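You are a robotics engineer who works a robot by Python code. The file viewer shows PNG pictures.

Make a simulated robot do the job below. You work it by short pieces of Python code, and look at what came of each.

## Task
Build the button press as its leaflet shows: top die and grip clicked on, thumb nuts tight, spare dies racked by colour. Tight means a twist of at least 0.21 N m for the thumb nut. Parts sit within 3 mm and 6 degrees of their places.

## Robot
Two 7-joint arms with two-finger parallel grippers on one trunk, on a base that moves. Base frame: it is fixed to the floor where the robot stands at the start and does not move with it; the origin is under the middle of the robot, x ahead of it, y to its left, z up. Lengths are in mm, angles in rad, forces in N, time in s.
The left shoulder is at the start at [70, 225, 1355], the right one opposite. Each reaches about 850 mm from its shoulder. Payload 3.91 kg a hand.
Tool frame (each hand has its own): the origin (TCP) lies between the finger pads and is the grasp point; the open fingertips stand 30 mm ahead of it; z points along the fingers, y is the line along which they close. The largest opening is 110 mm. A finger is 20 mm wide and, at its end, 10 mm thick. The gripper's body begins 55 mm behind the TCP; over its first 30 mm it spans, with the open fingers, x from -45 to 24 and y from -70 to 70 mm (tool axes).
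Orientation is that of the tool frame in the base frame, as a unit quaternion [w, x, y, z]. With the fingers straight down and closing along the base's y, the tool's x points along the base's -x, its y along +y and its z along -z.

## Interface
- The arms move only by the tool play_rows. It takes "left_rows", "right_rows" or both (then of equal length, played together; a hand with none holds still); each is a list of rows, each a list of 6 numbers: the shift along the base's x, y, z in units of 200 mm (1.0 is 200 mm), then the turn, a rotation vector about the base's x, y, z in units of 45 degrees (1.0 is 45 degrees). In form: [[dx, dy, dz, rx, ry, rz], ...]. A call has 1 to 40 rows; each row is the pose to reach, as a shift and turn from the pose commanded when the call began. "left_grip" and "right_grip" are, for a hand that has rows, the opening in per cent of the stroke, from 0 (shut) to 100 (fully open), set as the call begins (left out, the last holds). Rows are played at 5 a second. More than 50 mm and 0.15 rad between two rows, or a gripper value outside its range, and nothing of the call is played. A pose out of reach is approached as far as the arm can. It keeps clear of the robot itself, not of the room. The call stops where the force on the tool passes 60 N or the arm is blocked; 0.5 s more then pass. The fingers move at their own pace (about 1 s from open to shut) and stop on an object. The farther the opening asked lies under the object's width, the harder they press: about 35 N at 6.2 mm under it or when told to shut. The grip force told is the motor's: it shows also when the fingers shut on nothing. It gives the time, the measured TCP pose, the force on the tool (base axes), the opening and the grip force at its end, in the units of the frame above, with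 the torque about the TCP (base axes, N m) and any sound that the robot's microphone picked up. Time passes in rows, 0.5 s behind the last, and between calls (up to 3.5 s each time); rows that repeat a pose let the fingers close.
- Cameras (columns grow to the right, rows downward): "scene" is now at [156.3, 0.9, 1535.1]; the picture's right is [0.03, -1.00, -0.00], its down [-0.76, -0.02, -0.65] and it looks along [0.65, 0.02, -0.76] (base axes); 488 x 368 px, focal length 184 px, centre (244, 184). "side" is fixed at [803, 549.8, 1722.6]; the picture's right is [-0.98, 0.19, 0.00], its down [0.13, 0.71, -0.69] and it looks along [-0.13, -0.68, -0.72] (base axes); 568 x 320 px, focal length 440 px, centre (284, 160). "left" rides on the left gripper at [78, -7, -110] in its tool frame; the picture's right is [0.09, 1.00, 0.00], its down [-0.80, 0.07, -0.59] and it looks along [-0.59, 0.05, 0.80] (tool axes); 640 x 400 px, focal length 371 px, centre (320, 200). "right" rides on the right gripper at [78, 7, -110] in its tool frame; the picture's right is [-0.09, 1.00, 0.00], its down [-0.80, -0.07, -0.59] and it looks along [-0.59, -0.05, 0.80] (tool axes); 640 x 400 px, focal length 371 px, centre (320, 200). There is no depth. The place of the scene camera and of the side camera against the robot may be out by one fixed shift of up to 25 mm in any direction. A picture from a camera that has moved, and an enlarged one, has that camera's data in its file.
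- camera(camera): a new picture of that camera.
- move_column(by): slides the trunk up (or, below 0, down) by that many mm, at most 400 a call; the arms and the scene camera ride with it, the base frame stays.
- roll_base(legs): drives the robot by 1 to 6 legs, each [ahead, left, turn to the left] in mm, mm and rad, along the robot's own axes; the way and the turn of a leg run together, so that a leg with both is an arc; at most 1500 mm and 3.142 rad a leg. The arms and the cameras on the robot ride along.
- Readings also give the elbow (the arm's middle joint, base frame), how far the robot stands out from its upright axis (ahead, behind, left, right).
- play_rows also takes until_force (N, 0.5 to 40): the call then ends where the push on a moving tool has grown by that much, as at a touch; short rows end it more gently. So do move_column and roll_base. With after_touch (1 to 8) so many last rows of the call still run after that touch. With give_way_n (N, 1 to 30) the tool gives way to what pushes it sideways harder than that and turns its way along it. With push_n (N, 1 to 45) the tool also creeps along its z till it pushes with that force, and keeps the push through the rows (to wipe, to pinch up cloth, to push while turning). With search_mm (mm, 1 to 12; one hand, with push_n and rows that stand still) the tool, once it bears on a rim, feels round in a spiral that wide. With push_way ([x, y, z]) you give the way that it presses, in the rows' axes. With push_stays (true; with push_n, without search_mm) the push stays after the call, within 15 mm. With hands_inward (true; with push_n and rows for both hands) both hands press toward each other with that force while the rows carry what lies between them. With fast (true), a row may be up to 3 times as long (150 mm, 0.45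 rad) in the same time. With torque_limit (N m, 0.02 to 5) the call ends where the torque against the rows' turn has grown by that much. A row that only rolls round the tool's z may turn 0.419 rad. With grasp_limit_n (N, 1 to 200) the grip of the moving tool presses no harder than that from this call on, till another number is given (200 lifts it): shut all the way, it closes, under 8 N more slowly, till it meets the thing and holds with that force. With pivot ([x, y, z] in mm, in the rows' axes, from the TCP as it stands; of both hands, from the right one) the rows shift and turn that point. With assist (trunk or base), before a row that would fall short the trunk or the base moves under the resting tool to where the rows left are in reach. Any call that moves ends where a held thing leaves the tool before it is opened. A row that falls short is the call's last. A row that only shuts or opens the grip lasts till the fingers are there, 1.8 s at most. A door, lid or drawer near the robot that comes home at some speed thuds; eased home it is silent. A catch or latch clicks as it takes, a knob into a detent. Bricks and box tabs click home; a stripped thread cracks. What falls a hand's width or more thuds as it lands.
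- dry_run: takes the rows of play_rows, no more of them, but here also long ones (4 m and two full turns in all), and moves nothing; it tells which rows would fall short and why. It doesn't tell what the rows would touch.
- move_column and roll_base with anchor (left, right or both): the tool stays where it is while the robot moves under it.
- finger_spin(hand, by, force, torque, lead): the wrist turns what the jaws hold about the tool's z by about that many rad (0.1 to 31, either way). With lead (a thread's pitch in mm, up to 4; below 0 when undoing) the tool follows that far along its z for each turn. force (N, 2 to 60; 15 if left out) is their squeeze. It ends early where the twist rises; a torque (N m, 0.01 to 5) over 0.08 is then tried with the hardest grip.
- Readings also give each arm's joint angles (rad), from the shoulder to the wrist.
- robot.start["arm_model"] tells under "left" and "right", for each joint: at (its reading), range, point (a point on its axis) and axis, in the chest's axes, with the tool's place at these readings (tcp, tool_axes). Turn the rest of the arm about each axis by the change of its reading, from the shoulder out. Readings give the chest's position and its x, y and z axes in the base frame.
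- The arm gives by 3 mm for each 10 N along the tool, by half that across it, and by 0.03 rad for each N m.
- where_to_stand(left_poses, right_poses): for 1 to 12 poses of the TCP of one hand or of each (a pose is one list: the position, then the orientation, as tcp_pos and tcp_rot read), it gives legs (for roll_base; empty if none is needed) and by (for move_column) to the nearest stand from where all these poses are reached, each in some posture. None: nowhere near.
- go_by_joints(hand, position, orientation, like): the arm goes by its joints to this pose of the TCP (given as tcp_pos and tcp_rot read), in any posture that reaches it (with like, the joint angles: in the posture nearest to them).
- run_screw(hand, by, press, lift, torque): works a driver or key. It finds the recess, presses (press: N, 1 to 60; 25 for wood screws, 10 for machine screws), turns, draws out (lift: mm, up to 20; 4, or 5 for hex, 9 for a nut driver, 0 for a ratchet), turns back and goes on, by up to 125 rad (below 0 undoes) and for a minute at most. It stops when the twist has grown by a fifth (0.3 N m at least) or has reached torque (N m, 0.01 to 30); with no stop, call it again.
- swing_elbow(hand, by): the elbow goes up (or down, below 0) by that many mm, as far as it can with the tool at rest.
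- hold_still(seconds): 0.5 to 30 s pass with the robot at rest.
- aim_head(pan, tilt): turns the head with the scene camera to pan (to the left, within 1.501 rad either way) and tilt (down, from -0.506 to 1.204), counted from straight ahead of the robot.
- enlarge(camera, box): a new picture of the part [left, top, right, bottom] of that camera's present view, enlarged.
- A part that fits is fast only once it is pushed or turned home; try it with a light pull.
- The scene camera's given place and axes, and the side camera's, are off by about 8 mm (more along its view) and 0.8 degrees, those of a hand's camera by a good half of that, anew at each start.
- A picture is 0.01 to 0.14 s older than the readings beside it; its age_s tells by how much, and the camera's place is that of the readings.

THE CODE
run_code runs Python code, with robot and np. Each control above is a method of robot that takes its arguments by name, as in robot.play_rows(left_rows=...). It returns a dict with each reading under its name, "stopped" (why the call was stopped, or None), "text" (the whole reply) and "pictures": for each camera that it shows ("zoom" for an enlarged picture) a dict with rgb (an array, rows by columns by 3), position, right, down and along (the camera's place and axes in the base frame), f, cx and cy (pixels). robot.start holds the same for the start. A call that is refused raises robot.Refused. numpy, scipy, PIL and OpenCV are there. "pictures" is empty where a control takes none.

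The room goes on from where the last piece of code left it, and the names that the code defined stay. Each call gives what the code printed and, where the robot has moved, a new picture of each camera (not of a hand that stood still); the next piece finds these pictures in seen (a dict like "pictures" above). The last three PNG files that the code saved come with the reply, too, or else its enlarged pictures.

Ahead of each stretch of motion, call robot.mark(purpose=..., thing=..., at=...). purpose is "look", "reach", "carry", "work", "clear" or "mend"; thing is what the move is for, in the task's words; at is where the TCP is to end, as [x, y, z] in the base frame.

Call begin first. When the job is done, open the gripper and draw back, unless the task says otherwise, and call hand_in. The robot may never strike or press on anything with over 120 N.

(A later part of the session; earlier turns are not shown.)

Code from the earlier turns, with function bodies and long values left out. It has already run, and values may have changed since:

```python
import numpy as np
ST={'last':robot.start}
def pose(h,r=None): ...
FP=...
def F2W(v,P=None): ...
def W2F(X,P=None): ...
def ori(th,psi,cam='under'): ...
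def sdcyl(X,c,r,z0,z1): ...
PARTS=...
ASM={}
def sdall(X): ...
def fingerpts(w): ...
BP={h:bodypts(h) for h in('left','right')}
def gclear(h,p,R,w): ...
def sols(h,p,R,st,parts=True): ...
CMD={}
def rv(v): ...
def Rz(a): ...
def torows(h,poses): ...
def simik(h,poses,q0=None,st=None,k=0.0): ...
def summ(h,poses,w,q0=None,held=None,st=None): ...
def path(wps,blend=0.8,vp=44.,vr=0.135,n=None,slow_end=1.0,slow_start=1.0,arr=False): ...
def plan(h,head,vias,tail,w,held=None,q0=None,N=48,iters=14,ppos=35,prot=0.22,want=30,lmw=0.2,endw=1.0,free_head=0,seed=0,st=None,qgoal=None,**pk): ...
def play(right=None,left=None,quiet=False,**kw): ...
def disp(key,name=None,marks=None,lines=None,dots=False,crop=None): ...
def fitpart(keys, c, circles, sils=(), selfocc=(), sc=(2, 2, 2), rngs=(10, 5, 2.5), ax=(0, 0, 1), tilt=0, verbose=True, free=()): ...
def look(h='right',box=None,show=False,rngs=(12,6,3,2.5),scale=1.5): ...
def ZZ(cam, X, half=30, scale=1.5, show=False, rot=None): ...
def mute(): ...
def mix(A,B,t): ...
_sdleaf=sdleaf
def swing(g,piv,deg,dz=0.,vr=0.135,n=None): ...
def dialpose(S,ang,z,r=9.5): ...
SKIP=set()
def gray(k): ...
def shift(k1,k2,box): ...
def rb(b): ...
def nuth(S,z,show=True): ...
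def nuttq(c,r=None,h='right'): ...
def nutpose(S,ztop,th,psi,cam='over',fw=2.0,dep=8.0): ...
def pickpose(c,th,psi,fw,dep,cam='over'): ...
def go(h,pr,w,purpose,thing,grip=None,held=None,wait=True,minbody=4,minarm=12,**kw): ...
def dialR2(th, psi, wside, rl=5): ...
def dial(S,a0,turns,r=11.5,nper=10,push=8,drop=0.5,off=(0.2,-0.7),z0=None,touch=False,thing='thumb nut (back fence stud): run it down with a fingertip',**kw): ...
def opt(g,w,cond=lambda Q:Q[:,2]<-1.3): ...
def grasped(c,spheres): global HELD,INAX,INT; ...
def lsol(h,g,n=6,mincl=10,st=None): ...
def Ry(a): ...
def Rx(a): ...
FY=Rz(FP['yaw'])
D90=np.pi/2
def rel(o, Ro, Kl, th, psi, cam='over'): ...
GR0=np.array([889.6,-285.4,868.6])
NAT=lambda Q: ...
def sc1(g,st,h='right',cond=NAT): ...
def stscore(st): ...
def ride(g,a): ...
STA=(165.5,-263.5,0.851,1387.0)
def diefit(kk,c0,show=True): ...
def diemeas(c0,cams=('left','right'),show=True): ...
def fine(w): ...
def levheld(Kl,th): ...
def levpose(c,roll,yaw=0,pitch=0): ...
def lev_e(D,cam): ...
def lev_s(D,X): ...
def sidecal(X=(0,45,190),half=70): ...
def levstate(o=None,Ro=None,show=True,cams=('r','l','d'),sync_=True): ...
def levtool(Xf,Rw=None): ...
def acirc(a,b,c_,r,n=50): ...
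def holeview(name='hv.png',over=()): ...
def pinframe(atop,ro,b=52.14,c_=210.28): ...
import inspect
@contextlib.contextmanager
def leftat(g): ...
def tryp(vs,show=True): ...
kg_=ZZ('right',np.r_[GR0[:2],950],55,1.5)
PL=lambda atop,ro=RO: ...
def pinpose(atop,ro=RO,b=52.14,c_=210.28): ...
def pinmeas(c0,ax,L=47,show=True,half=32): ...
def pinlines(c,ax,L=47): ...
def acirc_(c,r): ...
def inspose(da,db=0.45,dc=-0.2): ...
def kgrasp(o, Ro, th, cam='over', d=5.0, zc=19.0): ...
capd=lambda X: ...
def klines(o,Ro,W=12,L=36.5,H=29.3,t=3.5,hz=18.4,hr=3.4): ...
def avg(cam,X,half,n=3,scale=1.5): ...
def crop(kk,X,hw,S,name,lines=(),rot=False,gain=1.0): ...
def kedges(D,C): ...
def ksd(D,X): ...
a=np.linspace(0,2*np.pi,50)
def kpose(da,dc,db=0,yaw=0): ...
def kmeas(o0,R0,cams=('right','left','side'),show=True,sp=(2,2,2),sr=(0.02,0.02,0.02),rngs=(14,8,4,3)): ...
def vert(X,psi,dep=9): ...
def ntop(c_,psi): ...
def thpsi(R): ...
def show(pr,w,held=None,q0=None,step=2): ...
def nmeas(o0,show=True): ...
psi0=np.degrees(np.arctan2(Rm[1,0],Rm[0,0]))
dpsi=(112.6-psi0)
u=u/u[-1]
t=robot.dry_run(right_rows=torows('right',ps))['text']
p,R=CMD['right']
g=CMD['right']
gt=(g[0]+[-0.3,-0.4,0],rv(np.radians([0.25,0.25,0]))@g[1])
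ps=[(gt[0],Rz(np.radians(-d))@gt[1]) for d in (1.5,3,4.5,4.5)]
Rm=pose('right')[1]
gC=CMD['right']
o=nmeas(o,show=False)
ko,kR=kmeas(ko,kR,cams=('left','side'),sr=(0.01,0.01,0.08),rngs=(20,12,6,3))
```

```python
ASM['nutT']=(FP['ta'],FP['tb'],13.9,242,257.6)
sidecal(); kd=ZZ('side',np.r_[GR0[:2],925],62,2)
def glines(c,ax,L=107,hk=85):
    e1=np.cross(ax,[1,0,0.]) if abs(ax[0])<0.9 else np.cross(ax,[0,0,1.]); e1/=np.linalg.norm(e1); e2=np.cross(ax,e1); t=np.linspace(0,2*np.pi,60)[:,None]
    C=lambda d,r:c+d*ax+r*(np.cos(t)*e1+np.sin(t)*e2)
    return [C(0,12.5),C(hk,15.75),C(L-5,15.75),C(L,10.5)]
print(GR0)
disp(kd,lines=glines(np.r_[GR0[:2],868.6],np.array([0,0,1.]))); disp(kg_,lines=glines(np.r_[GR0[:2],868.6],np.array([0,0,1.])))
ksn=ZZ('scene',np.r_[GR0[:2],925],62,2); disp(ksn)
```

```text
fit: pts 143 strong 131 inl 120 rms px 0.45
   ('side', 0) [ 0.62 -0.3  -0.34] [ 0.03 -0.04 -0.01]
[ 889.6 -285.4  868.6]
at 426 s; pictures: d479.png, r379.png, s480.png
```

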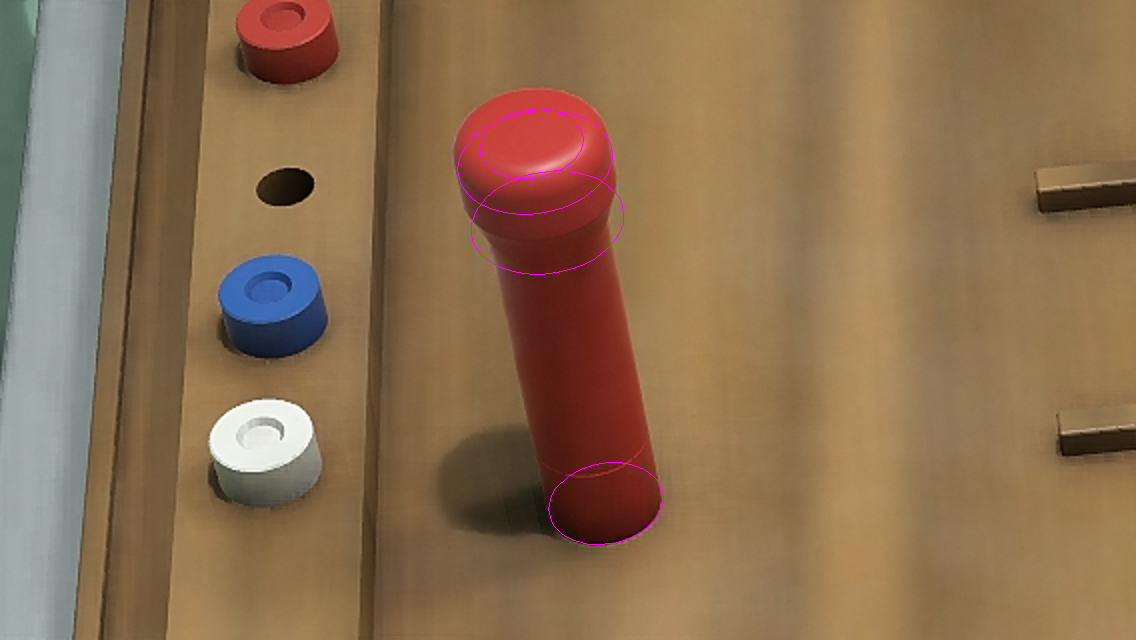

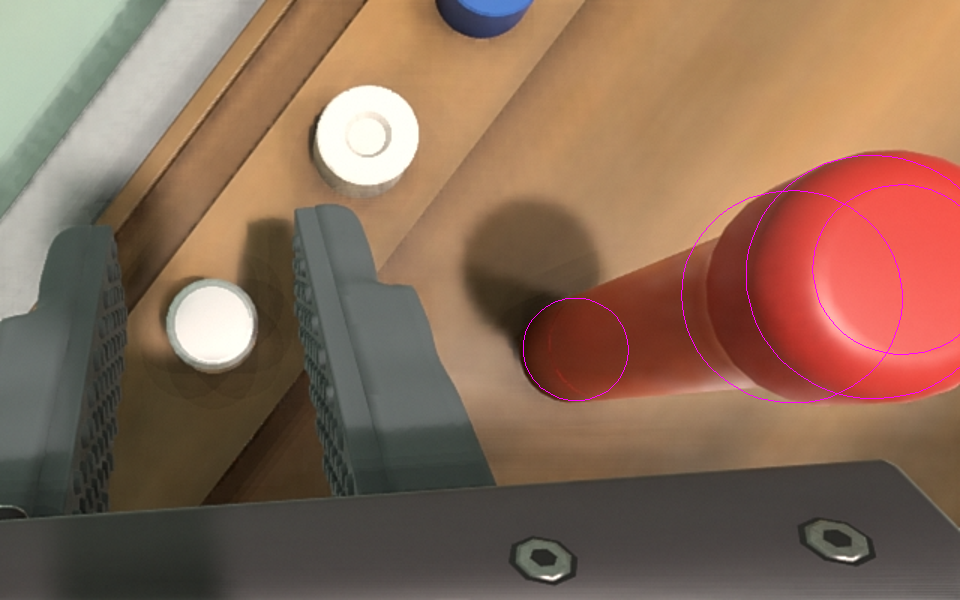

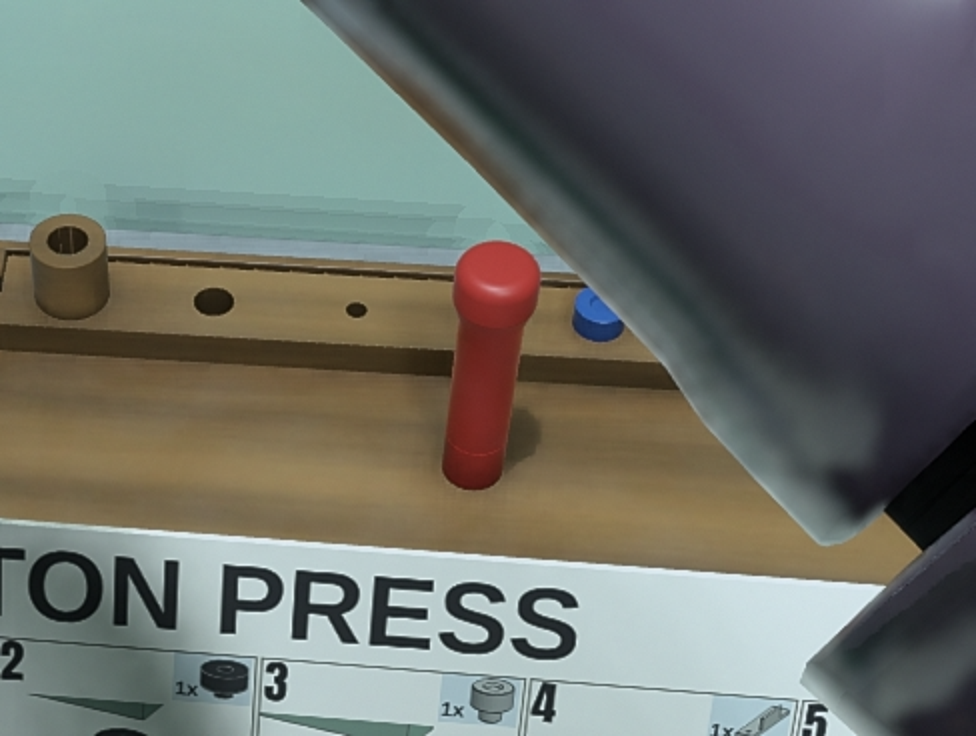

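```python
GR0=np.array([890.1,-285.3,868.6]); PARTS['grip']=[890.1,-285.3,16,868.6,979]
SPG=(-0.4,210.3)
def gframe(d,ro): return (F2W((SPG[0],-32.3-d,SPG[1])),FY@Ry(np.radians(ro))@Rx(D90))
def score(g_,w):
    b,f=gclear('right',*g_,w); Q,cl,lm,pw=sols('right',*g_,STA)
    if not len(Q): return '-'
    i=np.argmax(np.minimum(cl,150*lm)); return 'b%.0f f%.0f c%.0f l%.2f %s'%(b.min(),f.min(),cl[i],lm[i],Q[i].round(1))
SKIP.add('grip')
for th,hk in ((45,62),(58,55),(70,55),(82,60)):
    for psi in (-90,-60,-30,0,30,60,90):
        g_=rel(GR0,np.eye(3),(0,0,hk),th,psi); 
        gb=(sdcyl(BP['right']@g_[1].T+g_[0],GR0[:2],16,868,979)).min()
        print(th,psi,'self%.0f'%gb,score(g_,40))
SKIP.clear()
for th,hk in ((45,62),(58,55),(70,55),(82,60)):
    for ro in (-90,-60,-30,0,30,60):
        print(th,ro,score(rel(*gframe(26,ro),(0,0,hk),th,-90),26),'|',score(rel(*gframe(0,ro),(0,0,hk),th,-90),26), thpsi(rel(*gframe(0,ro),(0,0,hk),th,-90)[1]))
```

```text
45 -90 self39 b79 f44 c40 l0.29 [ 0.9  0.5 -0.3  0.4 -0.9 -1.7 -0.2]
45 -60 self39 b99 f49 c24 l0.21 [ 1.5 -0.1  2.4  1.2  0.1  0.6  2. ]
45 -30 self39 b83 f55 c72 l0.39 [ 1.4  1.  -2.1  1.4 -1.1 -0.7  0.3]
45 0 self39 b75 f62 c53 l0.83 [ 1.   1.4 -1.7  1.7 -0.3 -0.8 -0.8]
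45 30 self39 b88 f55 c55 l0.83 [-0.3  1.5 -0.5  1.6  0.  -0.3 -1.4]
45 60 self39 b99 f47 c72 l0.72 [-0.4  1.5 -0.4  1.4  0.   0.3 -1.8]
45 90 self39 b75 f44 c55 l0.55 [ 0.5  1.3 -1.   1.  -0.5  0.8 -2.5]
58 -90 self41 -
58 -60 self41 b72 f44 c17 l0.13 [ 0.8  0.6 -0.8  0.7 -1.3 -1.6  0.2]
58 -30 self41 b56 f49 c46 l0.28 [ 1.1  1.  -1.8  1.3 -1.2 -1.1  0.3]
58 0 self41 b66 f55 c19 l0.16 [ 1.4  1.3 -2.4  1.7  0.1 -1.  -0.8]
58 30 self41 b64 f49 c29 l0.17 [ 1.4  0.1  2.4  1.6  0.4 -1.2  0.4]
58 60 self41 b72 f42 c54 l0.51 [ 0.9  1.4 -2.1  1.3  0.6  0.3 -1.5]
58 90 self41 b62 f39 c48 l0.75 [ 0.4  1.2 -1.1  0.8 -0.1  1.1 -2.3]
70 -90 self52 -
70 -60 self52 b52 f44 c24 l0.20 [ 1.   0.4 -1.3  0.2 -1.3 -1.4  0.3]
70 -30 self52 b32 f49 c25 l0.17 [ 0.9  0.8 -1.7  1.1 -1.3 -1.4  0.4]
70 0 self52 b47 f55 c1 l0.02 [ 1.3  1.1 -2.5  1.6  0.5 -1.2 -0.9]
70 30 self52 b38 f49 c-0 l0.19 [ 1.   1.3 -2.4  1.4  1.  -0.5 -1.4]
70 60 self52 b52 f42 c31 l0.37 [ 0.7  1.2 -2.1  1.   1.1  0.2 -1.3]
70 90 self52 b44 f39 c19 l0.47 [ 0.3  1.  -1.   0.5  0.1  1.3 -2.2]
82 -90 self62 -
82 -60 self62 b38 f48 c-6 l0.20 [ 0.9  0.4 -1.2  0.2 -0.9 -1.7 -0.1]
82 -30 self62 b20 f53 c2 l0.33 [ 0.8  0.8 -1.5  1.1 -0.8 -1.7 -0. ]
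82 0 self62 b33 f60 c-14 l0.01 [ 1.   0.9 -2.6  1.3  1.1 -1.4 -1.2]
82 30 self62 b22 f53 c-6 l0.07 [ 0.8  1.1 -2.5  1.2  1.3 -0.7 -1.4]
82 60 self62 b38 f46 c8 l0.27 [ 0.8  0.5  2.2  0.7  1.2 -1.7 -0.2]
82 90 self62 -
45 -90 b26 f20 c6 l0.09 [ 0.1  0.7 -1.3  2.   1.4 -0.2 -1.3] | b26 f37 c18 l0.19 [ 0.   0.6 -1.2  2.   1.3 -0.2 -1.3] (90, 45)
45 -60 b42 f30 c66 l0.22 [ 1.7  0.6 -2.3  2.3 -1.2 -1.6  2.3] | b43 f42 c38 l0.28 [-0.   0.7 -0.9  2.2  1.  -0.7 -1. ] (69, 49)
45 -30 b30 f21 c26 l0.13 [-0.4 -0.   0.1  2.4 -0.5 -1.  -0.4] | b31 f38 c77 l0.19 [-0.2  0.6 -0.2  2.3 -0.4 -1.   0.1] (52, 63)
45 0 b5 f9 c41 l0.27 [-0.   1.  -0.1  2.2 -1.  -0.4  1.2] | b5 f19 c49 l0.30 [ 1.3  1.3 -1.6  2.2 -0.5 -0.3  1.5] (45, 90)
45 30 b-0 f-2 c33 l0.27 [-0.8  2.3 -0.   2.1  0.4  0.3  2.1] | b-1 f-1 c33 l0.52 [ 1.4  1.3 -1.8  2.  -0.5  0.3  1.8] (52, 117)
45 60 b-2 f-2 c47 l0.54 [ 1.4  1.3 -2.   1.8 -0.2  0.8  2.1] | b-2 f4 c46 l0.72 [ 1.3  1.2 -1.8  1.7 -0.2  0.7  2.1] (69, 131)
58 -90 b41 f31 c-16 l0.11 [-0.1  0.4 -1.   2.   1.4 -0.1 -1.6] | b43 f36 c-7 l0.05 [ 0.   0.3 -1.1  1.9  1.4 -0.2 -1.5] (90, 32)
58 -60 b77 f40 c37 l0.24 [ 1.2  0.9 -1.8  2.3 -0.7 -1.7  1.2] | b77 f35 c45 l0.30 [ 1.3  0.8 -1.9  2.2 -0.4 -1.6  1. ] (65, 36)
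58 -30 b48 f32 c45 l0.21 [-0.   0.4 -0.6  2.3  1.2 -1.4 -1.4] | b49 f35 c60 l0.29 [ 1.4  0.9 -1.6  2.2 -1.2 -0.9  1.9] (43, 51)
58 0 b22 f20 c56 l0.33 [ 1.3  1.2 -1.4  2.2 -1.  -0.3  1.7] | b24 f35 c61 l0.39 [ 1.6  1.1 -1.7  2.1 -0.9 -0.2  1.8] (32, 90)
58 30 b3 f1 c55 l0.59 [ 1.5  1.2 -1.8  1.9 -0.7  0.4  1.8] | b10 f20 c54 l0.39 [ 1.8  1.1 -2.2  1.9 -0.5  0.4  1.9] (43, 129)
58 60 b-2 f6 c75 l0.51 [ 1.6  1.1 -2.1  1.6 -0.4  0.9  2. ] | b2 f20 c79 l0.50 [ 1.6  1.1 -2.1  1.6 -0.3  0.9  2.1] (65, 144)
70 -90 b54 f35 c-41 l0.04 [-0.1  0.1 -0.9  1.8  1.4  0.  -1.7] | b58 f36 c-37 l0.06 [-0.1  0.  -0.9  1.8  1.4  0.  -1.7] (90, 20)
70 -60 b91 f41 c37 l0.17 [ 1.1  0.8 -1.8  2.2 -0.1 -1.8  0.6] | b92 f35 c30 l0.18 [ 1.1  0.7 -1.7  2.1 -0.  -1.8  0.6] (62, 23)
70 -30 b63 f36 c130 l0.29 [ 2.1  0.5 -2.3  2.2 -1.1 -0.5  2.4] | b66 f35 c51 l0.31 [ 0.1  0.4 -0.5  2.2 -0.2 -1.7 -0. ] (36, 36)
70 0 b36 f28 c78 l0.42 [ 2.   0.9 -2.1  2.1 -0.9 -0.   2. ] | b42 f36 c78 l0.49 [ 1.9  0.9 -2.1  2.  -1.  -0.   2. ] (20, 90)
70 30 b17 f15 c69 l0.49 [ 1.6  1.1 -1.8  1.8 -1.   0.5  1.8] | b28 f35 c69 l0.55 [ 1.7  1.  -1.9  1.7 -0.9  0.5  1.8] (36, 144)
70 60 b9 f14 c82 l0.53 [ 1.6  1.  -2.   1.5 -0.7  1.1  1.8] | b24 f35 c80 l0.56 [ 1.6  0.9 -2.   1.4 -0.7  1.1  1.9] (62, 157)
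82 -90 b64 f33 c-74 l0.02 [-0.2 -0.2 -0.7  1.7  1.4  0.2 -1.7] | b71 f41 c-71 l0.04 [-0.1 -0.2 -0.7  1.6  1.4  0.2 -1.7] (90, 8)
82 -60 - | b87 f40 c130 l0.02 [ 2.  -0.4 -2.5  1.9 -1.4 -0.2  3. ] (60, 9)
82 -30 b74 f33 c164 l0.24 [ 2.1  0.3 -2.3  2.1 -1.2 -0.2  2.5] | b81 f40 c165 l0.27 [ 2.1  0.2 -2.3  2.  -1.2 -0.2  2.5] (31, 16)
82 0 b47 f29 c85 l0.37 [ 2.   0.8 -2.1  2.  -1.1  0.1  2. ] | b57 f41 c86 l0.39 [ 2.   0.7 -2.1  1.9 -1.1  0.2  2.1] (8, 90)
82 30 b29 f23 c78 l0.43 [ 1.9  0.9 -2.1  1.7 -1.   0.7  1.8] | b43 f40 c77 l0.43 [ 1.9  0.8 -2.1  1.6 -1.   0.7  1.8] (31, 164)
82 60 b21 f24 c77 l0.38 [ 1.7  0.7 -2.2  1.2 -1.   1.3  1.6] | b38 f40 c69 l0.40 [ 1.6  0.6 -2.2  1.1 -1.   1.3  1.6] (60, 171)
at 426 s; pictures: none, as the robot has not moved
```

```python
TG,PG=56,-30
def ggrasp(c,th=TG,psi=PG,hk=45,fw=8): return rel(c,np.eye(3),(fw*np.cos(np.radians(psi)),fw*np.sin(np.radians(psi)),hk),th,psi)
GG=ggrasp(GR0); gpre=(GG[0]-GG[1][:,2]*48,GG[1]); g=CMD['right']; up=(g[0]+[0,0,26],g[1])
SKIP.add('nutT')
vs=[(np.array([690,60,1200.]),mix(g[1],GG[1],0.25)),(np.array([800,-120,1080.]),mix(g[1],GG[1],0.7))]
pr5=plan('right',[g,up],vs,[gpre],44,iters=20,ppos=25,prot=0.2,lmw=0.2,slow_end=1.6,slow_start=1.6); V5=ST['vias']; SKIP.clear()
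pr5=path([g,up]+V5+[gpre,GG],slow_end=2.6,slow_start=1.6); print(summ('right',pr5,44)); SKIP.add('grip'); show(pr5,44); 
print([round(float(sdcyl(fingerpts(44)@R_.T+p_,GR0[:2],16,868,979).min()),1) for p_,R_ in pr5[-6:]])
qg=simik('right',pr5)[0][-1]
GIo=GG[1].T@(GR0-GG[0]); GIa=GG[1].T@np.array([0,0,1.]); HG=[(*(GIo+h*GIa),r_) for h,r_ in ((10,14),(30,13),(55,13),(80,13),(98,17))]
def gplace(d,ro,da=0,dc=0):
    o_,Ro=gframe(d,ro); R=Ro@ori(TG,-90,'over'); R=rv(np.cross(R@GIa,Ro[:,2]))@R; return (o_+FY@[da,0,dc]-R@GIo,R)
up2=(GG[0]+[0,0,40],GG[1])
for ro in (-30,):
    hov=gplace(25,ro); pre=gplace(27,ro,-22,45)
    vs=[(np.array([810,-120,1090.]),mix(GG[1],hov[1],0.25)),(np.array([680,30,1215.]),mix(GG[1],hov[1],0.7))]
    pr6=plan('right',[GG,up2],vs,[pre,hov],26,held=HG,q0=qg,iters=22,ppos=25,prot=0.25,lmw=0.2,slow_end=2.0,slow_start=1.6); show(pr6,26,HG,qg); V6=ST['vias']
SKIP.clear()
```

```text
cost 42.2 {'n': 19, 'err': 0.0, 'arm': 21, 'at': 18, 'lm': 0.14, 'j': 5, 'lat': 18, 'dq': 0.23, 'qend': array([ 1.4 ,  0.81, -2.24,  1.41, -1.33, -0.84,  0.7 ]), 'el': array([ 675., -337., 1340.])}
{'n': 21, 'err': 0.0, 'arm': 26, 'at': 16, 'lm': 0.17, 'j': 5, 'lat': 0, 'dq': 0.23, 'qend': array([ 1.36,  0.82, -2.3 ,  1.27, -1.12, -0.81,  0.53]), 'el': array([ 674., -340., 1330.])}
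body[leaf,frame,parts,room] [28. 86. 65. 65.] fing [49.  6. 36. 45.]
[ 583.  159. 1173.] (0, 132) [ 1.9  -0.   -2.11  0.98 -1.3   0.58 -0.22] [85.8, 6.2] 174
[ 609.  119. 1178.] (9, 124) [ 1.91  0.32 -1.99  1.29 -1.21  0.45 -0.11] [94.9, 10.9] 135
[ 651.   54. 1163.] (22, 120) [ 1.86  0.76 -1.93  1.59 -1.04  0.34 -0.07] [83.6, 45.8] 71
[ 698.  -15. 1144.] (26, 106) [ 1.84  1.06 -1.95  1.75 -0.97  0.23 -0.08] [62.0, 48.6] 87
[ 747.  -81. 1120.] (21, 75) [ 1.87  1.2  -2.02  1.83 -1.03 -0.01 -0.07] [65.8, 89.1] 79
[ 795. -147. 1097.] (23, 37) [ 1.87  1.31 -2.08  1.85 -1.05 -0.25 -0.05] [89.1, 118.5] 67
[ 830. -201. 1067.] (29, 8) [ 1.82  1.33 -2.15  1.83 -1.04 -0.5   0.02] [97.4, 138.9] 65
[ 839. -228. 1025.] (39, -12) [ 1.69  1.16 -2.22  1.74 -1.09 -0.72  0.26] [48.3, 123.5] 47
[ 844. -250.  983.] (51, -24) [ 1.5   0.92 -2.25  1.54 -1.24 -0.83  0.57] [36.5, 87.1] 26
[ 864. -270.  951.] (56, -28) [ 1.38  0.82 -2.27  1.34 -1.22 -0.83  0.6 ] [52.2, 56.3] 38
[ 880. -280.  939.] (56, -28) [ 1.36  0.82 -2.3   1.27 -1.12 -0.81  0.53] [65.2, 36.4] 50
[ 880. -280.  939.] (56, -28) [ 1.36  0.82 -2.3   1.27 -1.12 -0.81  0.53] [65.2, 36.4] 50
[20.7, 13.2, 10.3, 6.0, 6.0, 6.0]
cost 14.0 {'n': 18, 'err': 0.0, 'arm': 44, 'at': 10, 'lm': 0.18, 'j': 4, 'lat': 15, 'dq': 0.23, 'qend': array([ 1.52,  1.  , -1.85,  2.28, -0.93, -0.92,  1.74]), 'el': array([ 679., -385., 1374.])}
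body[leaf,frame,parts,room] [ 38. 105.  76.  77.] fing [35. 51. 49. 57.] held [11.  1. 30.  8.]
[ 880. -280.  951.] (56, -28) [ 1.39  0.84 -2.29  1.31 -1.15 -0.82  0.53] [68.2, 48.9] 53
[ 873. -247.  993.] (50, -27) [ 1.52  0.91 -2.23  1.44 -1.23 -0.77  0.54] [59.9, 90.9] 55
[ 856. -175. 1030.] (39, -19) [ 1.61  0.92 -2.1   1.5  -1.24 -0.6   0.56] [68.8, 116.0] 68
[ 835. -105. 1066.] (29, -4) [ 1.66  0.91 -1.97  1.51 -1.23 -0.43  0.62] [93.8, 133.9] 84
[ 787.  -53. 1110.] (25, 19) [ 1.7   0.94 -1.86  1.65 -1.24 -0.36  0.84] [65.4, 93.8] 82
[ 731.  -10. 1155.] (28, 41) [ 1.73  0.95 -1.75  1.82 -1.24 -0.34  1.12] [59.7, 78.1] 44
[ 662.    3. 1171.] (35, 52) [ 1.71  0.97 -1.7   2.06 -1.2  -0.46  1.48] [52.0, 60.6] 76
[ 589.  -18. 1151.] (42, 53) [ 1.63  0.94 -1.74  2.32 -1.22 -0.76  1.93] [73.2, 54.3] 71
[ 587.  -23. 1112.] (44, 53) [ 1.53  0.98 -1.82  2.3  -1.   -0.91  1.81] [47.4, 39.8] 67
[ 591.  -23. 1103.] (44, 53) [ 1.52  1.   -1.85  2.28 -0.93 -0.92  1.74] [37.9, 35.2] 63
at 426 s; pictures: none, as the robot has not moved
```

```python
TG,PG=54,-32; GG=ggrasp(GR0,TG,PG); gpre=(GG[0]-GG[1][:,2]*28+[0,0,32],GG[1])
SKIP.update(['nutT','grip'])
vs=[V5[0],(V5[1][0]+[20,0,0],V5[1][1])]
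pr5=plan('right',[g,up],vs,[gpre,GG],44,iters=20,ppos=20,prot=0.15,want=40,lmw=0.2,slow_end=2.6,slow_start=1.6); V5=ST['vias']; SKIP.clear()
SKIP.add('grip'); show(pr5,44); SKIP.clear()
print([round(float(sdcyl(fingerpts(44)@R_.T+p_,GR0[:2],16,868,979).min()),1) for p_,R_ in pr5[-7:]],[round(float(sdcyl(BP['right']@R_.T+p_,GR0[:2],16,868,979).min()),1) for p_,R_ in pr5[-7:]])
print([W2F(p_).round(1) for p_,R_ in pr5[:4]])
```

```text
cost 13.0 {'n': 21, 'err': 0.0, 'arm': 46, 'at': 16, 'lm': 0.17, 'j': 5, 'lat': 0, 'dq': 0.22, 'qend': array([ 1.34,  0.84, -2.23,  1.26, -1.13, -0.79,  0.5 ]), 'el': array([ 674., -347., 1329.])}
body[leaf,frame,parts,room] [49. 85. 69. 68.] fing [72.  6. 36. 45.]
[ 583.  159. 1173.] (0, 132) [ 1.9  -0.   -2.11  0.98 -1.3   0.58 -0.22] [85.5, 6.1] 174
[ 615.  121. 1177.] (8, 115) [ 1.92  0.31 -2.    1.28 -1.21  0.43 -0.11] [94.6, 10.7] 138
[ 667.   58. 1163.] (20, 110) [ 1.88  0.73 -1.96  1.57 -1.04  0.29 -0.06] [88.0, 56.2] 72
[ 719.   -3. 1141.] (24, 93) [ 1.87  1.   -1.99  1.71 -0.96  0.15 -0.09] [71.0, 72.4] 89
[ 771.  -62. 1114.] (24, 58) [ 1.88  1.12 -2.07  1.78 -0.96 -0.11 -0.11] [75.5, 106.8] 84
[ 822. -120. 1086.] (30, 30) [ 1.85  1.21 -2.15  1.79 -0.91 -0.38 -0.13] [97.7, 138.0] 77
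[ 868. -177. 1058.] (39, 10) [ 1.79  1.25 -2.23  1.74 -0.81 -0.63 -0.14] [90.9, 129.2] 72
[ 875. -221. 1027.] (46, -9) [ 1.68  1.13 -2.25  1.66 -0.96 -0.8   0.13] [58.1, 114.9] 60
[ 866. -255.  997.] (51, -25) [ 1.51  0.96 -2.21  1.5  -1.23 -0.83  0.48] [51.2, 95.1] 46
[ 873. -275.  959.] (54, -30) [ 1.39  0.87 -2.21  1.33 -1.21 -0.81  0.54] [69.9, 56.9] 55
[ 881. -280.  939.] (54, -30) [ 1.34  0.84 -2.23  1.26 -1.13 -0.79  0.5 ] [68.4, 36.0] 59
[ 881. -280.  939.] (54, -30) [ 1.34  0.84 -2.23  1.26 -1.13 -0.79  0.5 ] [68.4, 36.0] 59
[25.1, 6.1, -2.0, 4.6, 6.0, 6.0, 6.0] [95.8, 89.4, 79.8, 64.3, 45.3, 32.5, 26.6]
[array([-19.2,  54.2, 289.2]), array([ -9.3,  42.8, 299.7]), array([ 13.4,  16.9, 294.1]), array([ 40.2, -13.7, 286.8])]
at 426 s; pictures: none, as the robot has not moved
```

```python
gpre2=(GG[0]-GG[1][:,2]*42+[0,0,52],GG[1]); gpre=(GG[0]-GG[1][:,2]*24+[0,0,20],GG[1])
SKIP.update(['nutT'])
pr5=plan('right',[g,up],V5,[gpre2,gpre],44,iters=14,ppos=15,prot=0.12,want=40,lmw=0.2,slow_end=2.6,slow_start=1.6); V5=ST['vias']; SKIP.clear()
pr5=path([g,up]+V5+[gpre2,gpre,GG],slow_end=3.0,slow_start=1.6,blend=0.6)
SKIP.add('grip'); show(pr5,44); SKIP.clear()
print([round(float(sdcyl(fingerpts(44)@R_.T+p_,GR0[:2],16,868,979).min()),1) for p_,R_ in pr5[-8:]],[round(float((p_-GG[0])@GG[1][:,1]),1) for p_,R_ in pr5[-8:]])
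```

```text
cost 24.0 {'n': 19, 'err': 0.0, 'arm': 38, 'at': 15, 'lm': 0.11, 'j': 5, 'lat': 15, 'dq': 0.23, 'qend': array([ 1.49,  0.82, -2.35,  1.39, -1.25, -0.74,  0.65]), 'el': array([ 678., -338., 1359.])}
body[leaf,frame,parts,room] [44. 86. 69. 68.] fing [69.  6. 36. 45.]
[ 583.  159. 1173.] (0, 132) [ 1.9  -0.   -2.11  0.98 -1.3   0.58 -0.22] [85.7, 6.2] 174
[ 615.  118. 1177.] (8, 89) [ 1.93  0.32 -2.01  1.33 -1.21  0.36 -0.07] [92.9, 9.7] 139
[ 667.   53. 1162.] (20, 83) [ 1.93  0.74 -2.    1.69 -1.04  0.11  0.01] [81.3, 57.5] 75
[ 721.   -8. 1137.] (23, 60) [ 1.93  0.94 -2.07  1.8  -1.   -0.1   0.03] [57.3, 69.9] 61
[ 776.  -65. 1107.] (27, 28) [ 1.91  0.99 -2.16  1.8  -1.05 -0.32  0.08] [66.5, 98.0] 71
[ 832. -122. 1077.] (35, 6) [ 1.86  1.   -2.25  1.72 -1.06 -0.51  0.15] [83.4, 135.0] 86
[ 881. -179. 1048.] (45, -10) [ 1.76  0.95 -2.32  1.57 -1.07 -0.66  0.27] [74.8, 109.3] 76
[ 864. -243. 1020.] (52, -26) [ 1.63  0.89 -2.32  1.53 -1.3  -0.74  0.59] [44.4, 117.7] 44
[ 866. -270.  973.] (54, -30) [ 1.49  0.83 -2.35  1.39 -1.25 -0.74  0.64] [63.7, 73.1] 44
[ 879. -278.  945.] (54, -30) [ 1.42  0.79 -2.37  1.28 -1.14 -0.72  0.58] [71.7, 42.1] 53
[ 881. -280.  939.] (54, -30) [ 1.41  0.79 -2.37  1.26 -1.12 -0.71  0.57] [68.4, 36.0] 54
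[69.1, 35.4, 17.3, 7.4, 6.0, 6.0, 6.0, 6.0] [-85.2, -56.7, -22.4, -2.1, -0.0, -0.0, 0.0, 0.0]
at 426 s; pictures: none, as the robot has not moved
```

```python
SKIP.update(['nutT','grip']); r=go('right',pr5,44,'reach','grip',grip=40); SKIP.clear()
kg1=ZZ('right',GR0+[0,0,55],55,1.5); sidecal(); kg2=ZZ('side',GR0+[0,0,55],60,1.5)
for kk in (kg1,kg2): disp(kk,lines=glines(GR0,np.array([0,0,1.]),110,90))
```

```text
body[leaf,frame,parts,room] [44. 77. 69. 68.] fing [69.  7. 36. 45.]
right 21 rows, dt 5.7 pos [ 882.2 -280.9  939.2] err [ 0.91 -1.11 -0.12] [-0.5   0.    0.49]  F [ 0.2  0.3 -0.5] M [-0.02, -0.04, 0.02] w 44.0 gf 0.0 
  q [ 1.3   0.89 -2.14  1.29 -1.15 -0.86  0.46] elbow [674.7, -363.5, 1325.2] armclear [59.]
  posture off plan by 0.23
  fit: pts 148 strong 148 inl 141 rms px 0.48
   ('side', 0) [ 0.41 -0.24 -0.21] [ 0.03 -0.04 -0.02]
at 432 s; pictures: scene, right, side, r481.png, d483.png
```

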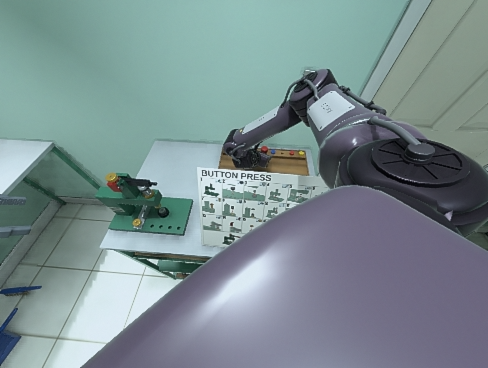

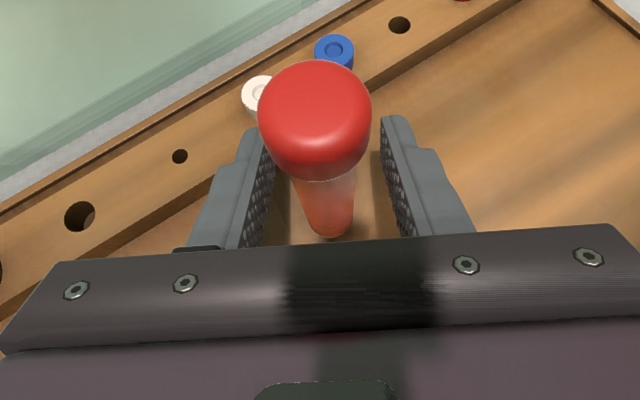

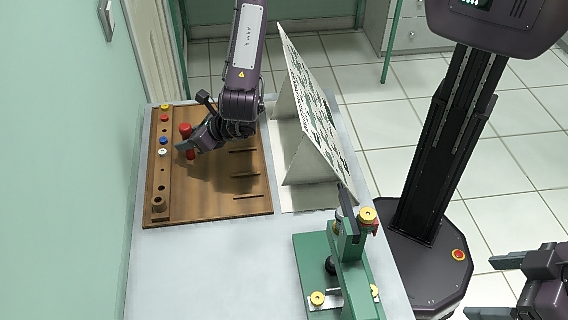

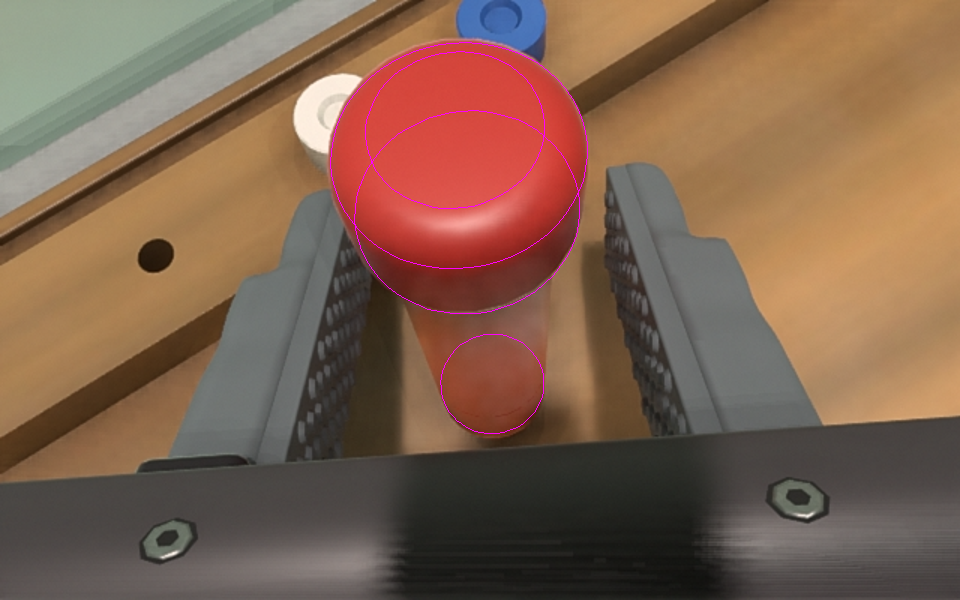

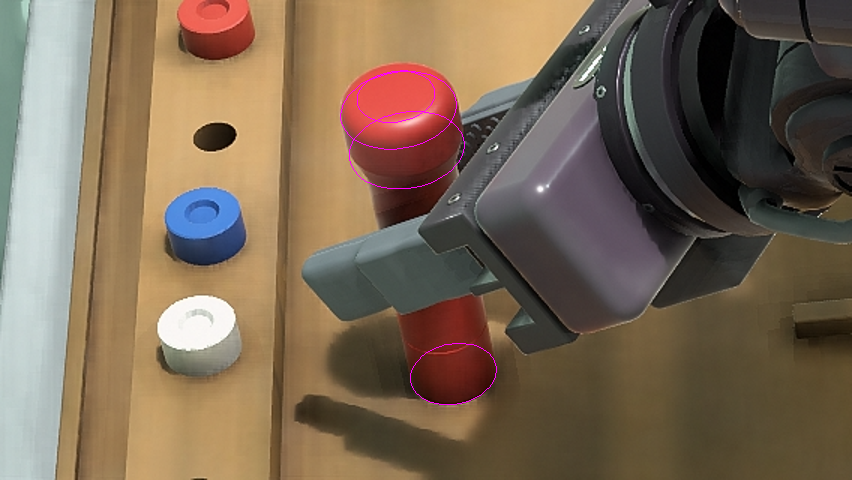

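```python
r=play(right=[CMD['right']],right_grip=0)
PARTS.pop('grip')
kg1=ZZ('right',GR0+[0,0,55],55,1.5); kg2=ZZ('side',GR0+[0,0,55],60,1.5)
GC=[(0.3,12.9),(21,12.9)]; GS=[(12.9,2,84),(15.9,93,104)]; GO=[(12.9,0,90),(15.9,91,105)]
c=fitpart([kg1,kg2],GR0,GC+[(105,15.9)],sils=GS,selfocc=GO,rngs=(10,5,3),ax=(0,0,1),tilt=0.02,sc=(2,2,0.2)); A=ST['axis']; print(c,np.degrees(A[:2]))
for kk in (kg1,kg2): disp(kk,dots=True)
pm,Rm=pose('right'); GIo=(c-pm)@Rm; GIa=A@Rm; print(GIo,GIa,GIo+60*GIa)
```

```text
right 1 rows, dt 1.2 pos [ 881.9 -281.9  941.3] err [ 0.52 -2.    1.99] [-0.38  0.15  0.43]  F [1.1 0.7 1.3] M [0.07, -0.08, 0.02] w 23.8 gf 35.0 
  q [ 1.3   0.89 -2.14  1.29 -1.15 -0.86  0.46] elbow [674.0, -366.7, 1325.9] armclear [59.]
  >> None ['left_mean force: [-0.27, 0.22, 0.13]', 'right_mean force: [-0.11, 0.14, 0.71]']
  fit: pts 280 strong 252 inl 157 rms px 0.68
[ 889.17 -286.51  869.04] [0.22 0.3 ]
[-53.5   -0.45  49.33] [ 0.81  0.   -0.59] [-4.87 -0.34 14.18]
at 433 s; pictures: scene, right, side, r484.png, d485.png
```

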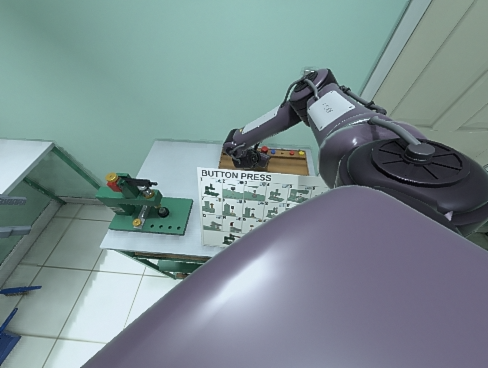

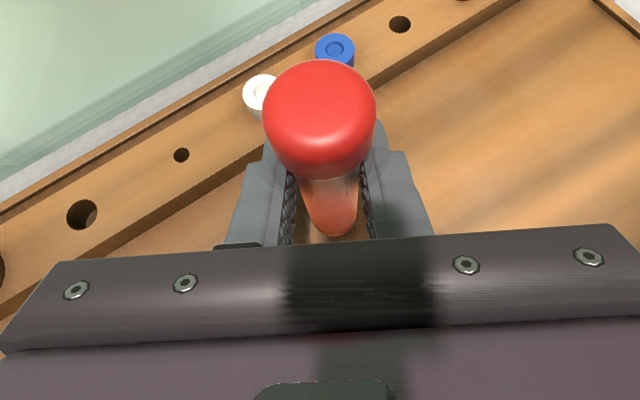

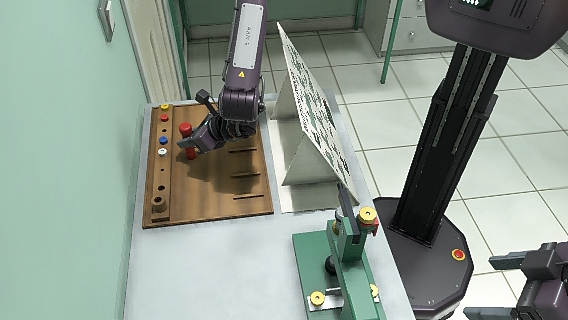

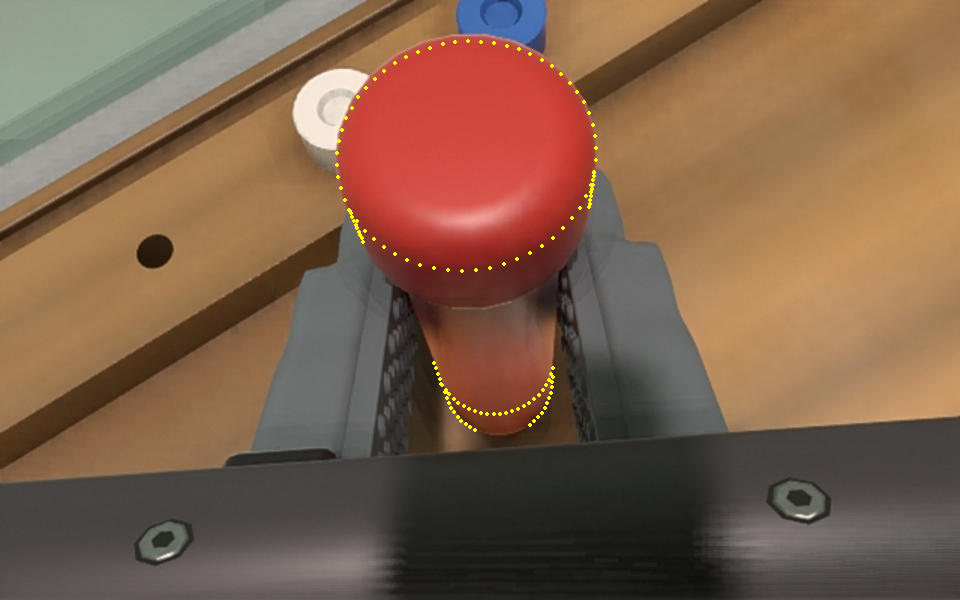

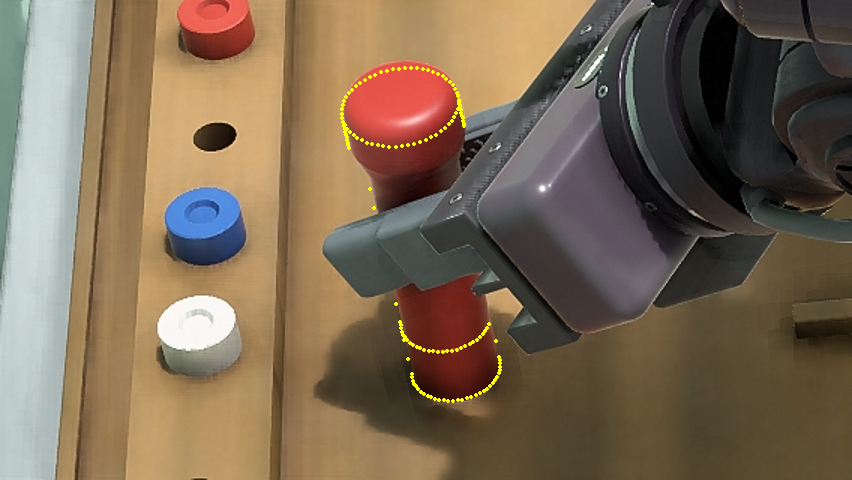

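```python
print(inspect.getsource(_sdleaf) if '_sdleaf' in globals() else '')
kl=look('left',box=[150,0,500,250]); X=np.array([625,-66,1095.])
ka=ZZ('left',X,60,1.5); kb=ZZ('side',X,70,1.5)
LE=[np.array([(642,-66,1124),(637,-180,1124)]),np.array([(642,-66,1124),(584,-63,1020)])]
sp=[np.c_[SPG[0]+4.8*np.cos(a),a*0-52.5,SPG[1]+4.8*np.sin(a)]]
for kk in (ka,kb): disp(kk,lines=LE+[np.array([F2W(v) for v in sp[0]])])
```

```text
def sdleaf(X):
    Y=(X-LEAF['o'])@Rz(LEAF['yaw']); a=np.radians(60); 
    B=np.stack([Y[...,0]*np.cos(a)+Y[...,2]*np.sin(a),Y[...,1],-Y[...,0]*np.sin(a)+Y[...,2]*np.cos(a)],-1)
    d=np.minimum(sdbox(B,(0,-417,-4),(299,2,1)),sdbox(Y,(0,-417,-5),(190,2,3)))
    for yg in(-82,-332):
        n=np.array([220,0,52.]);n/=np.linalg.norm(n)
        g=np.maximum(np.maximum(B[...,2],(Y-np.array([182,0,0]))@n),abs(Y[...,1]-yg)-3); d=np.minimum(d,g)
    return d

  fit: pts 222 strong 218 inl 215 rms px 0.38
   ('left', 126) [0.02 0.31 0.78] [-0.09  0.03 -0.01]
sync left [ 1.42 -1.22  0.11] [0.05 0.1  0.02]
at 433 s; pictures: l487.png, d488.png
```

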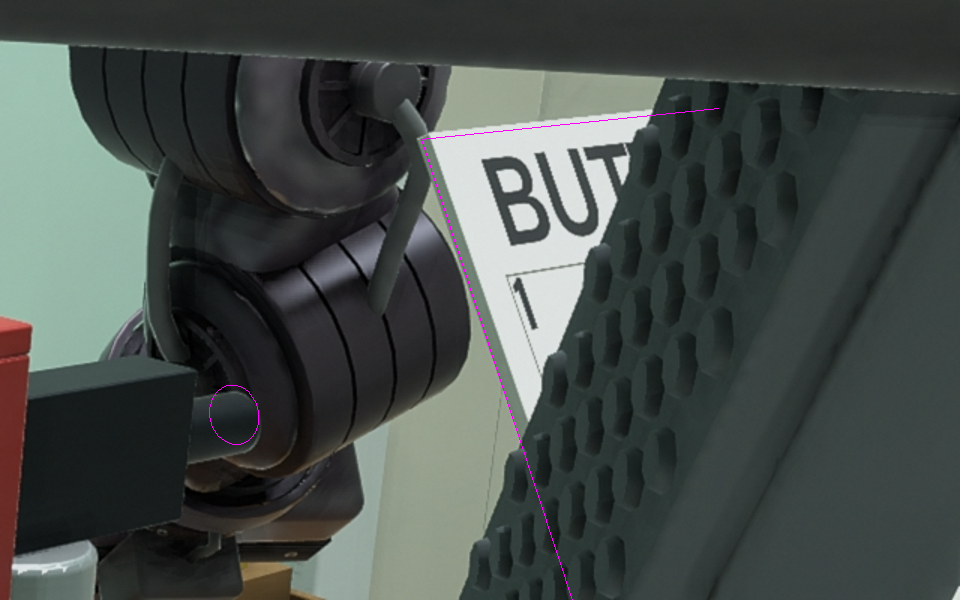

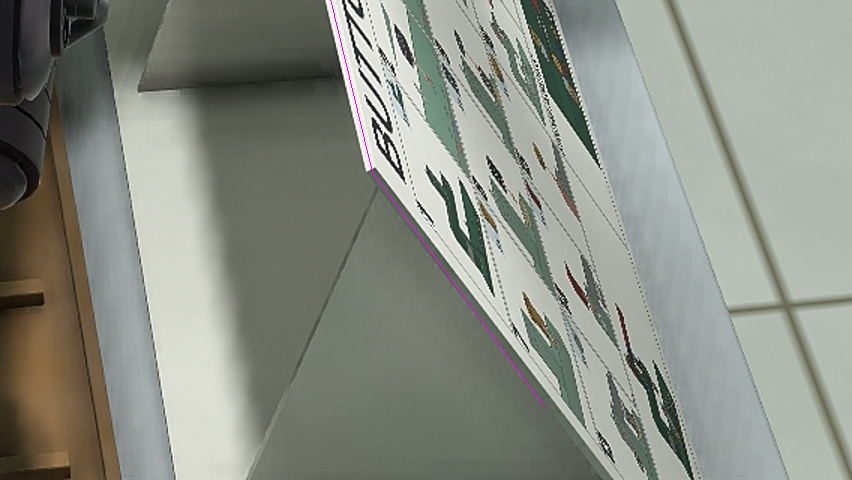

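```python
X=F2W((0,-42,209)); ka=avg('left',X,18); sidecal(); kb=avg('side',X,22)
SKIP.update(['lever','spigot'])
cs=fitpart([ka,kb],F2W((-0.4,-52.5,209.0)),[(-0.8,4.9)],sils=[(4.9,-18,-2)],selfocc=[(4.9,-20,-0.8)],rngs=(10,5,3),ax=-FY[:,1],tilt=0.01,sc=(2,2,2)); print(W2F(cs),np.degrees(ST['axis']@FY))
SKIP.clear()
for kk in (ka,kb): disp(kk,dots=True)
```

```text
  fit: pts 148 strong 145 inl 140 rms px 0.46
   ('side', 0) [ 0.38 -0.23 -0.2 ] [ 0.03 -0.03 -0.02]
  fit: pts 110 strong 101 inl 89 rms px 0.46
[ -1.42 -52.69 209.35] [ -0.12 -57.3    0.01]
at 433 s; pictures: l491.png, d495.png
```

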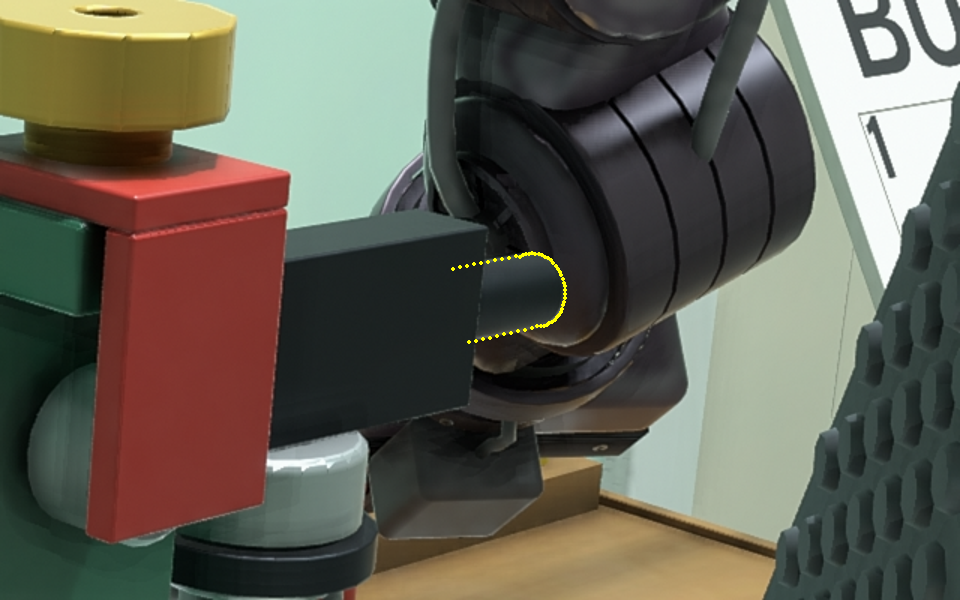

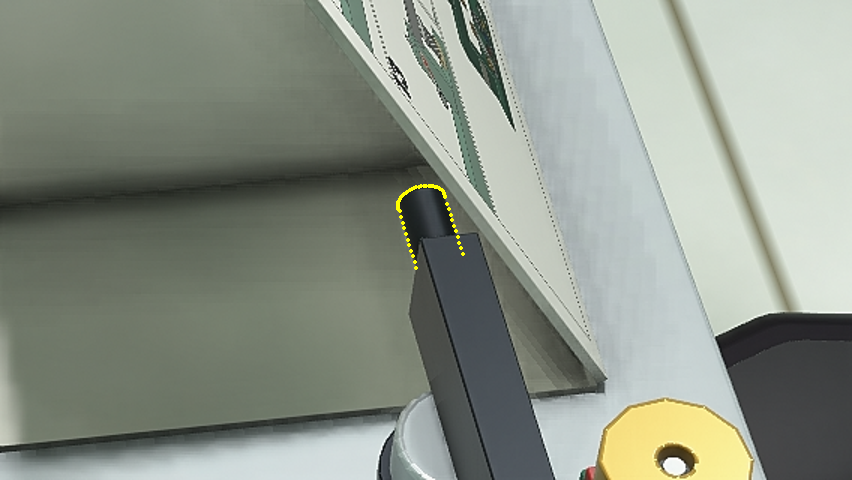

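```python
SPG=(-1.3,209.4); ASM['spigot']=[(-6.3,-52.7,204.4),(3.6,-32,214.3)]
GIo[1]=0; GIa[1]=0
HG=[(*(GIo+h*GIa),r_) for h,r_ in ((13,13),(30,13),(55,13),(80,13),(98,17))]
def gripsurf(p,R):
    t=np.linspace(0,2*np.pi,16,endpoint=False)[:,None]; e1=np.array([0,1.,0]); e2=np.cross(GIa,e1)
    X=np.concatenate([GIo+h*GIa+r_*(np.cos(t)*e1+np.sin(t)*e2) for h,r_ in ((0,13),(0,6),(20,13),(50,13),(80,13),(92,16),(100,16),(108,15.5),(112,11))]); return sdall(X@R.T+p).min(0)
g=CMD['right']; up2=(g[0]+[0,0,40],g[1]); RG=-30
hov=gplace(26.5,RG,-4,3); pre=gplace(32,RG,-22,42)
vs=[(V6[0][0],V6[0][1]),(V6[1][0]+[0,0,15],V6[1][1])]
pr6=plan('right',[g,up2],vs,[pre,hov],26,held=HG,iters=20,ppos=20,prot=0.15,want=35,lmw=0.2,slow_end=2.4,slow_start=1.6); show(pr6,26,HG); V6=ST['vias']
print(np.array([gripsurf(*x)[:2] for x in pr6[-11:]]).round(0).T)
```

```text
cost 17.9 {'n': 18, 'err': 0.0, 'arm': 44, 'at': 10, 'lm': 0.15, 'j': 4, 'lat': 14, 'dq': 0.19, 'qend': array([ 1.4 ,  1.07, -1.75,  2.31, -0.83, -0.96,  1.59]), 'el': array([ 675., -407., 1357.])}
body[leaf,frame,parts,room] [ 38. 110.  80.  81.] fing [34. 53. 49. 57.] held [15.  6. 33. 11.]
[ 881. -280.  952.] (54, -30) [ 1.32  0.9  -2.13  1.29 -1.17 -0.85  0.45] [76.0, 48.8] 63
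[ 872. -248.  995.] (49, -27) [ 1.43  0.97 -2.06  1.44 -1.25 -0.81  0.48] [60.4, 92.2] 58
[ 850. -176. 1030.] (38, -16) [ 1.51  1.   -1.94  1.55 -1.25 -0.68  0.52] [65.6, 120.6] 64
[ 826. -107. 1067.] (30, 3) [ 1.56  1.01 -1.83  1.61 -1.22 -0.54  0.6 ] [83.1, 123.7] 81
[ 778.  -60. 1115.] (27, 25) [ 1.6   1.03 -1.72  1.75 -1.25 -0.44  0.82] [57.5, 86.0] 71
[ 721.  -24. 1164.] (29, 46) [ 1.64  1.04 -1.61  1.91 -1.26 -0.37  1.12] [56.9, 68.6] 44
[ 650.  -16. 1170.] (37, 55) [ 1.59  1.07 -1.58  2.16 -1.2  -0.51  1.48] [47.1, 44.9] 70
[ 584.  -28. 1145.] (44, 55) [ 1.49  1.02 -1.64  2.36 -1.16 -0.83  1.83] [65.0, 48.4] 66
[ 584.  -27. 1111.] (45, 55) [ 1.41  1.06 -1.73  2.33 -0.9  -0.95  1.65] [45.8, 37.4] 59
[ 588.  -26. 1103.] (45, 55) [ 1.4   1.07 -1.75  2.31 -0.83 -0.96  1.59] [37.9, 34.0] 57
[[140. 123.  99.  82.  64.  36.  21.  37.  33.  20.  14.]
 [190. 163. 128. 100.  76.  51.  33.  26.  13.   7.   6.]]
at 433 s; pictures: none, as the robot has not moved
```

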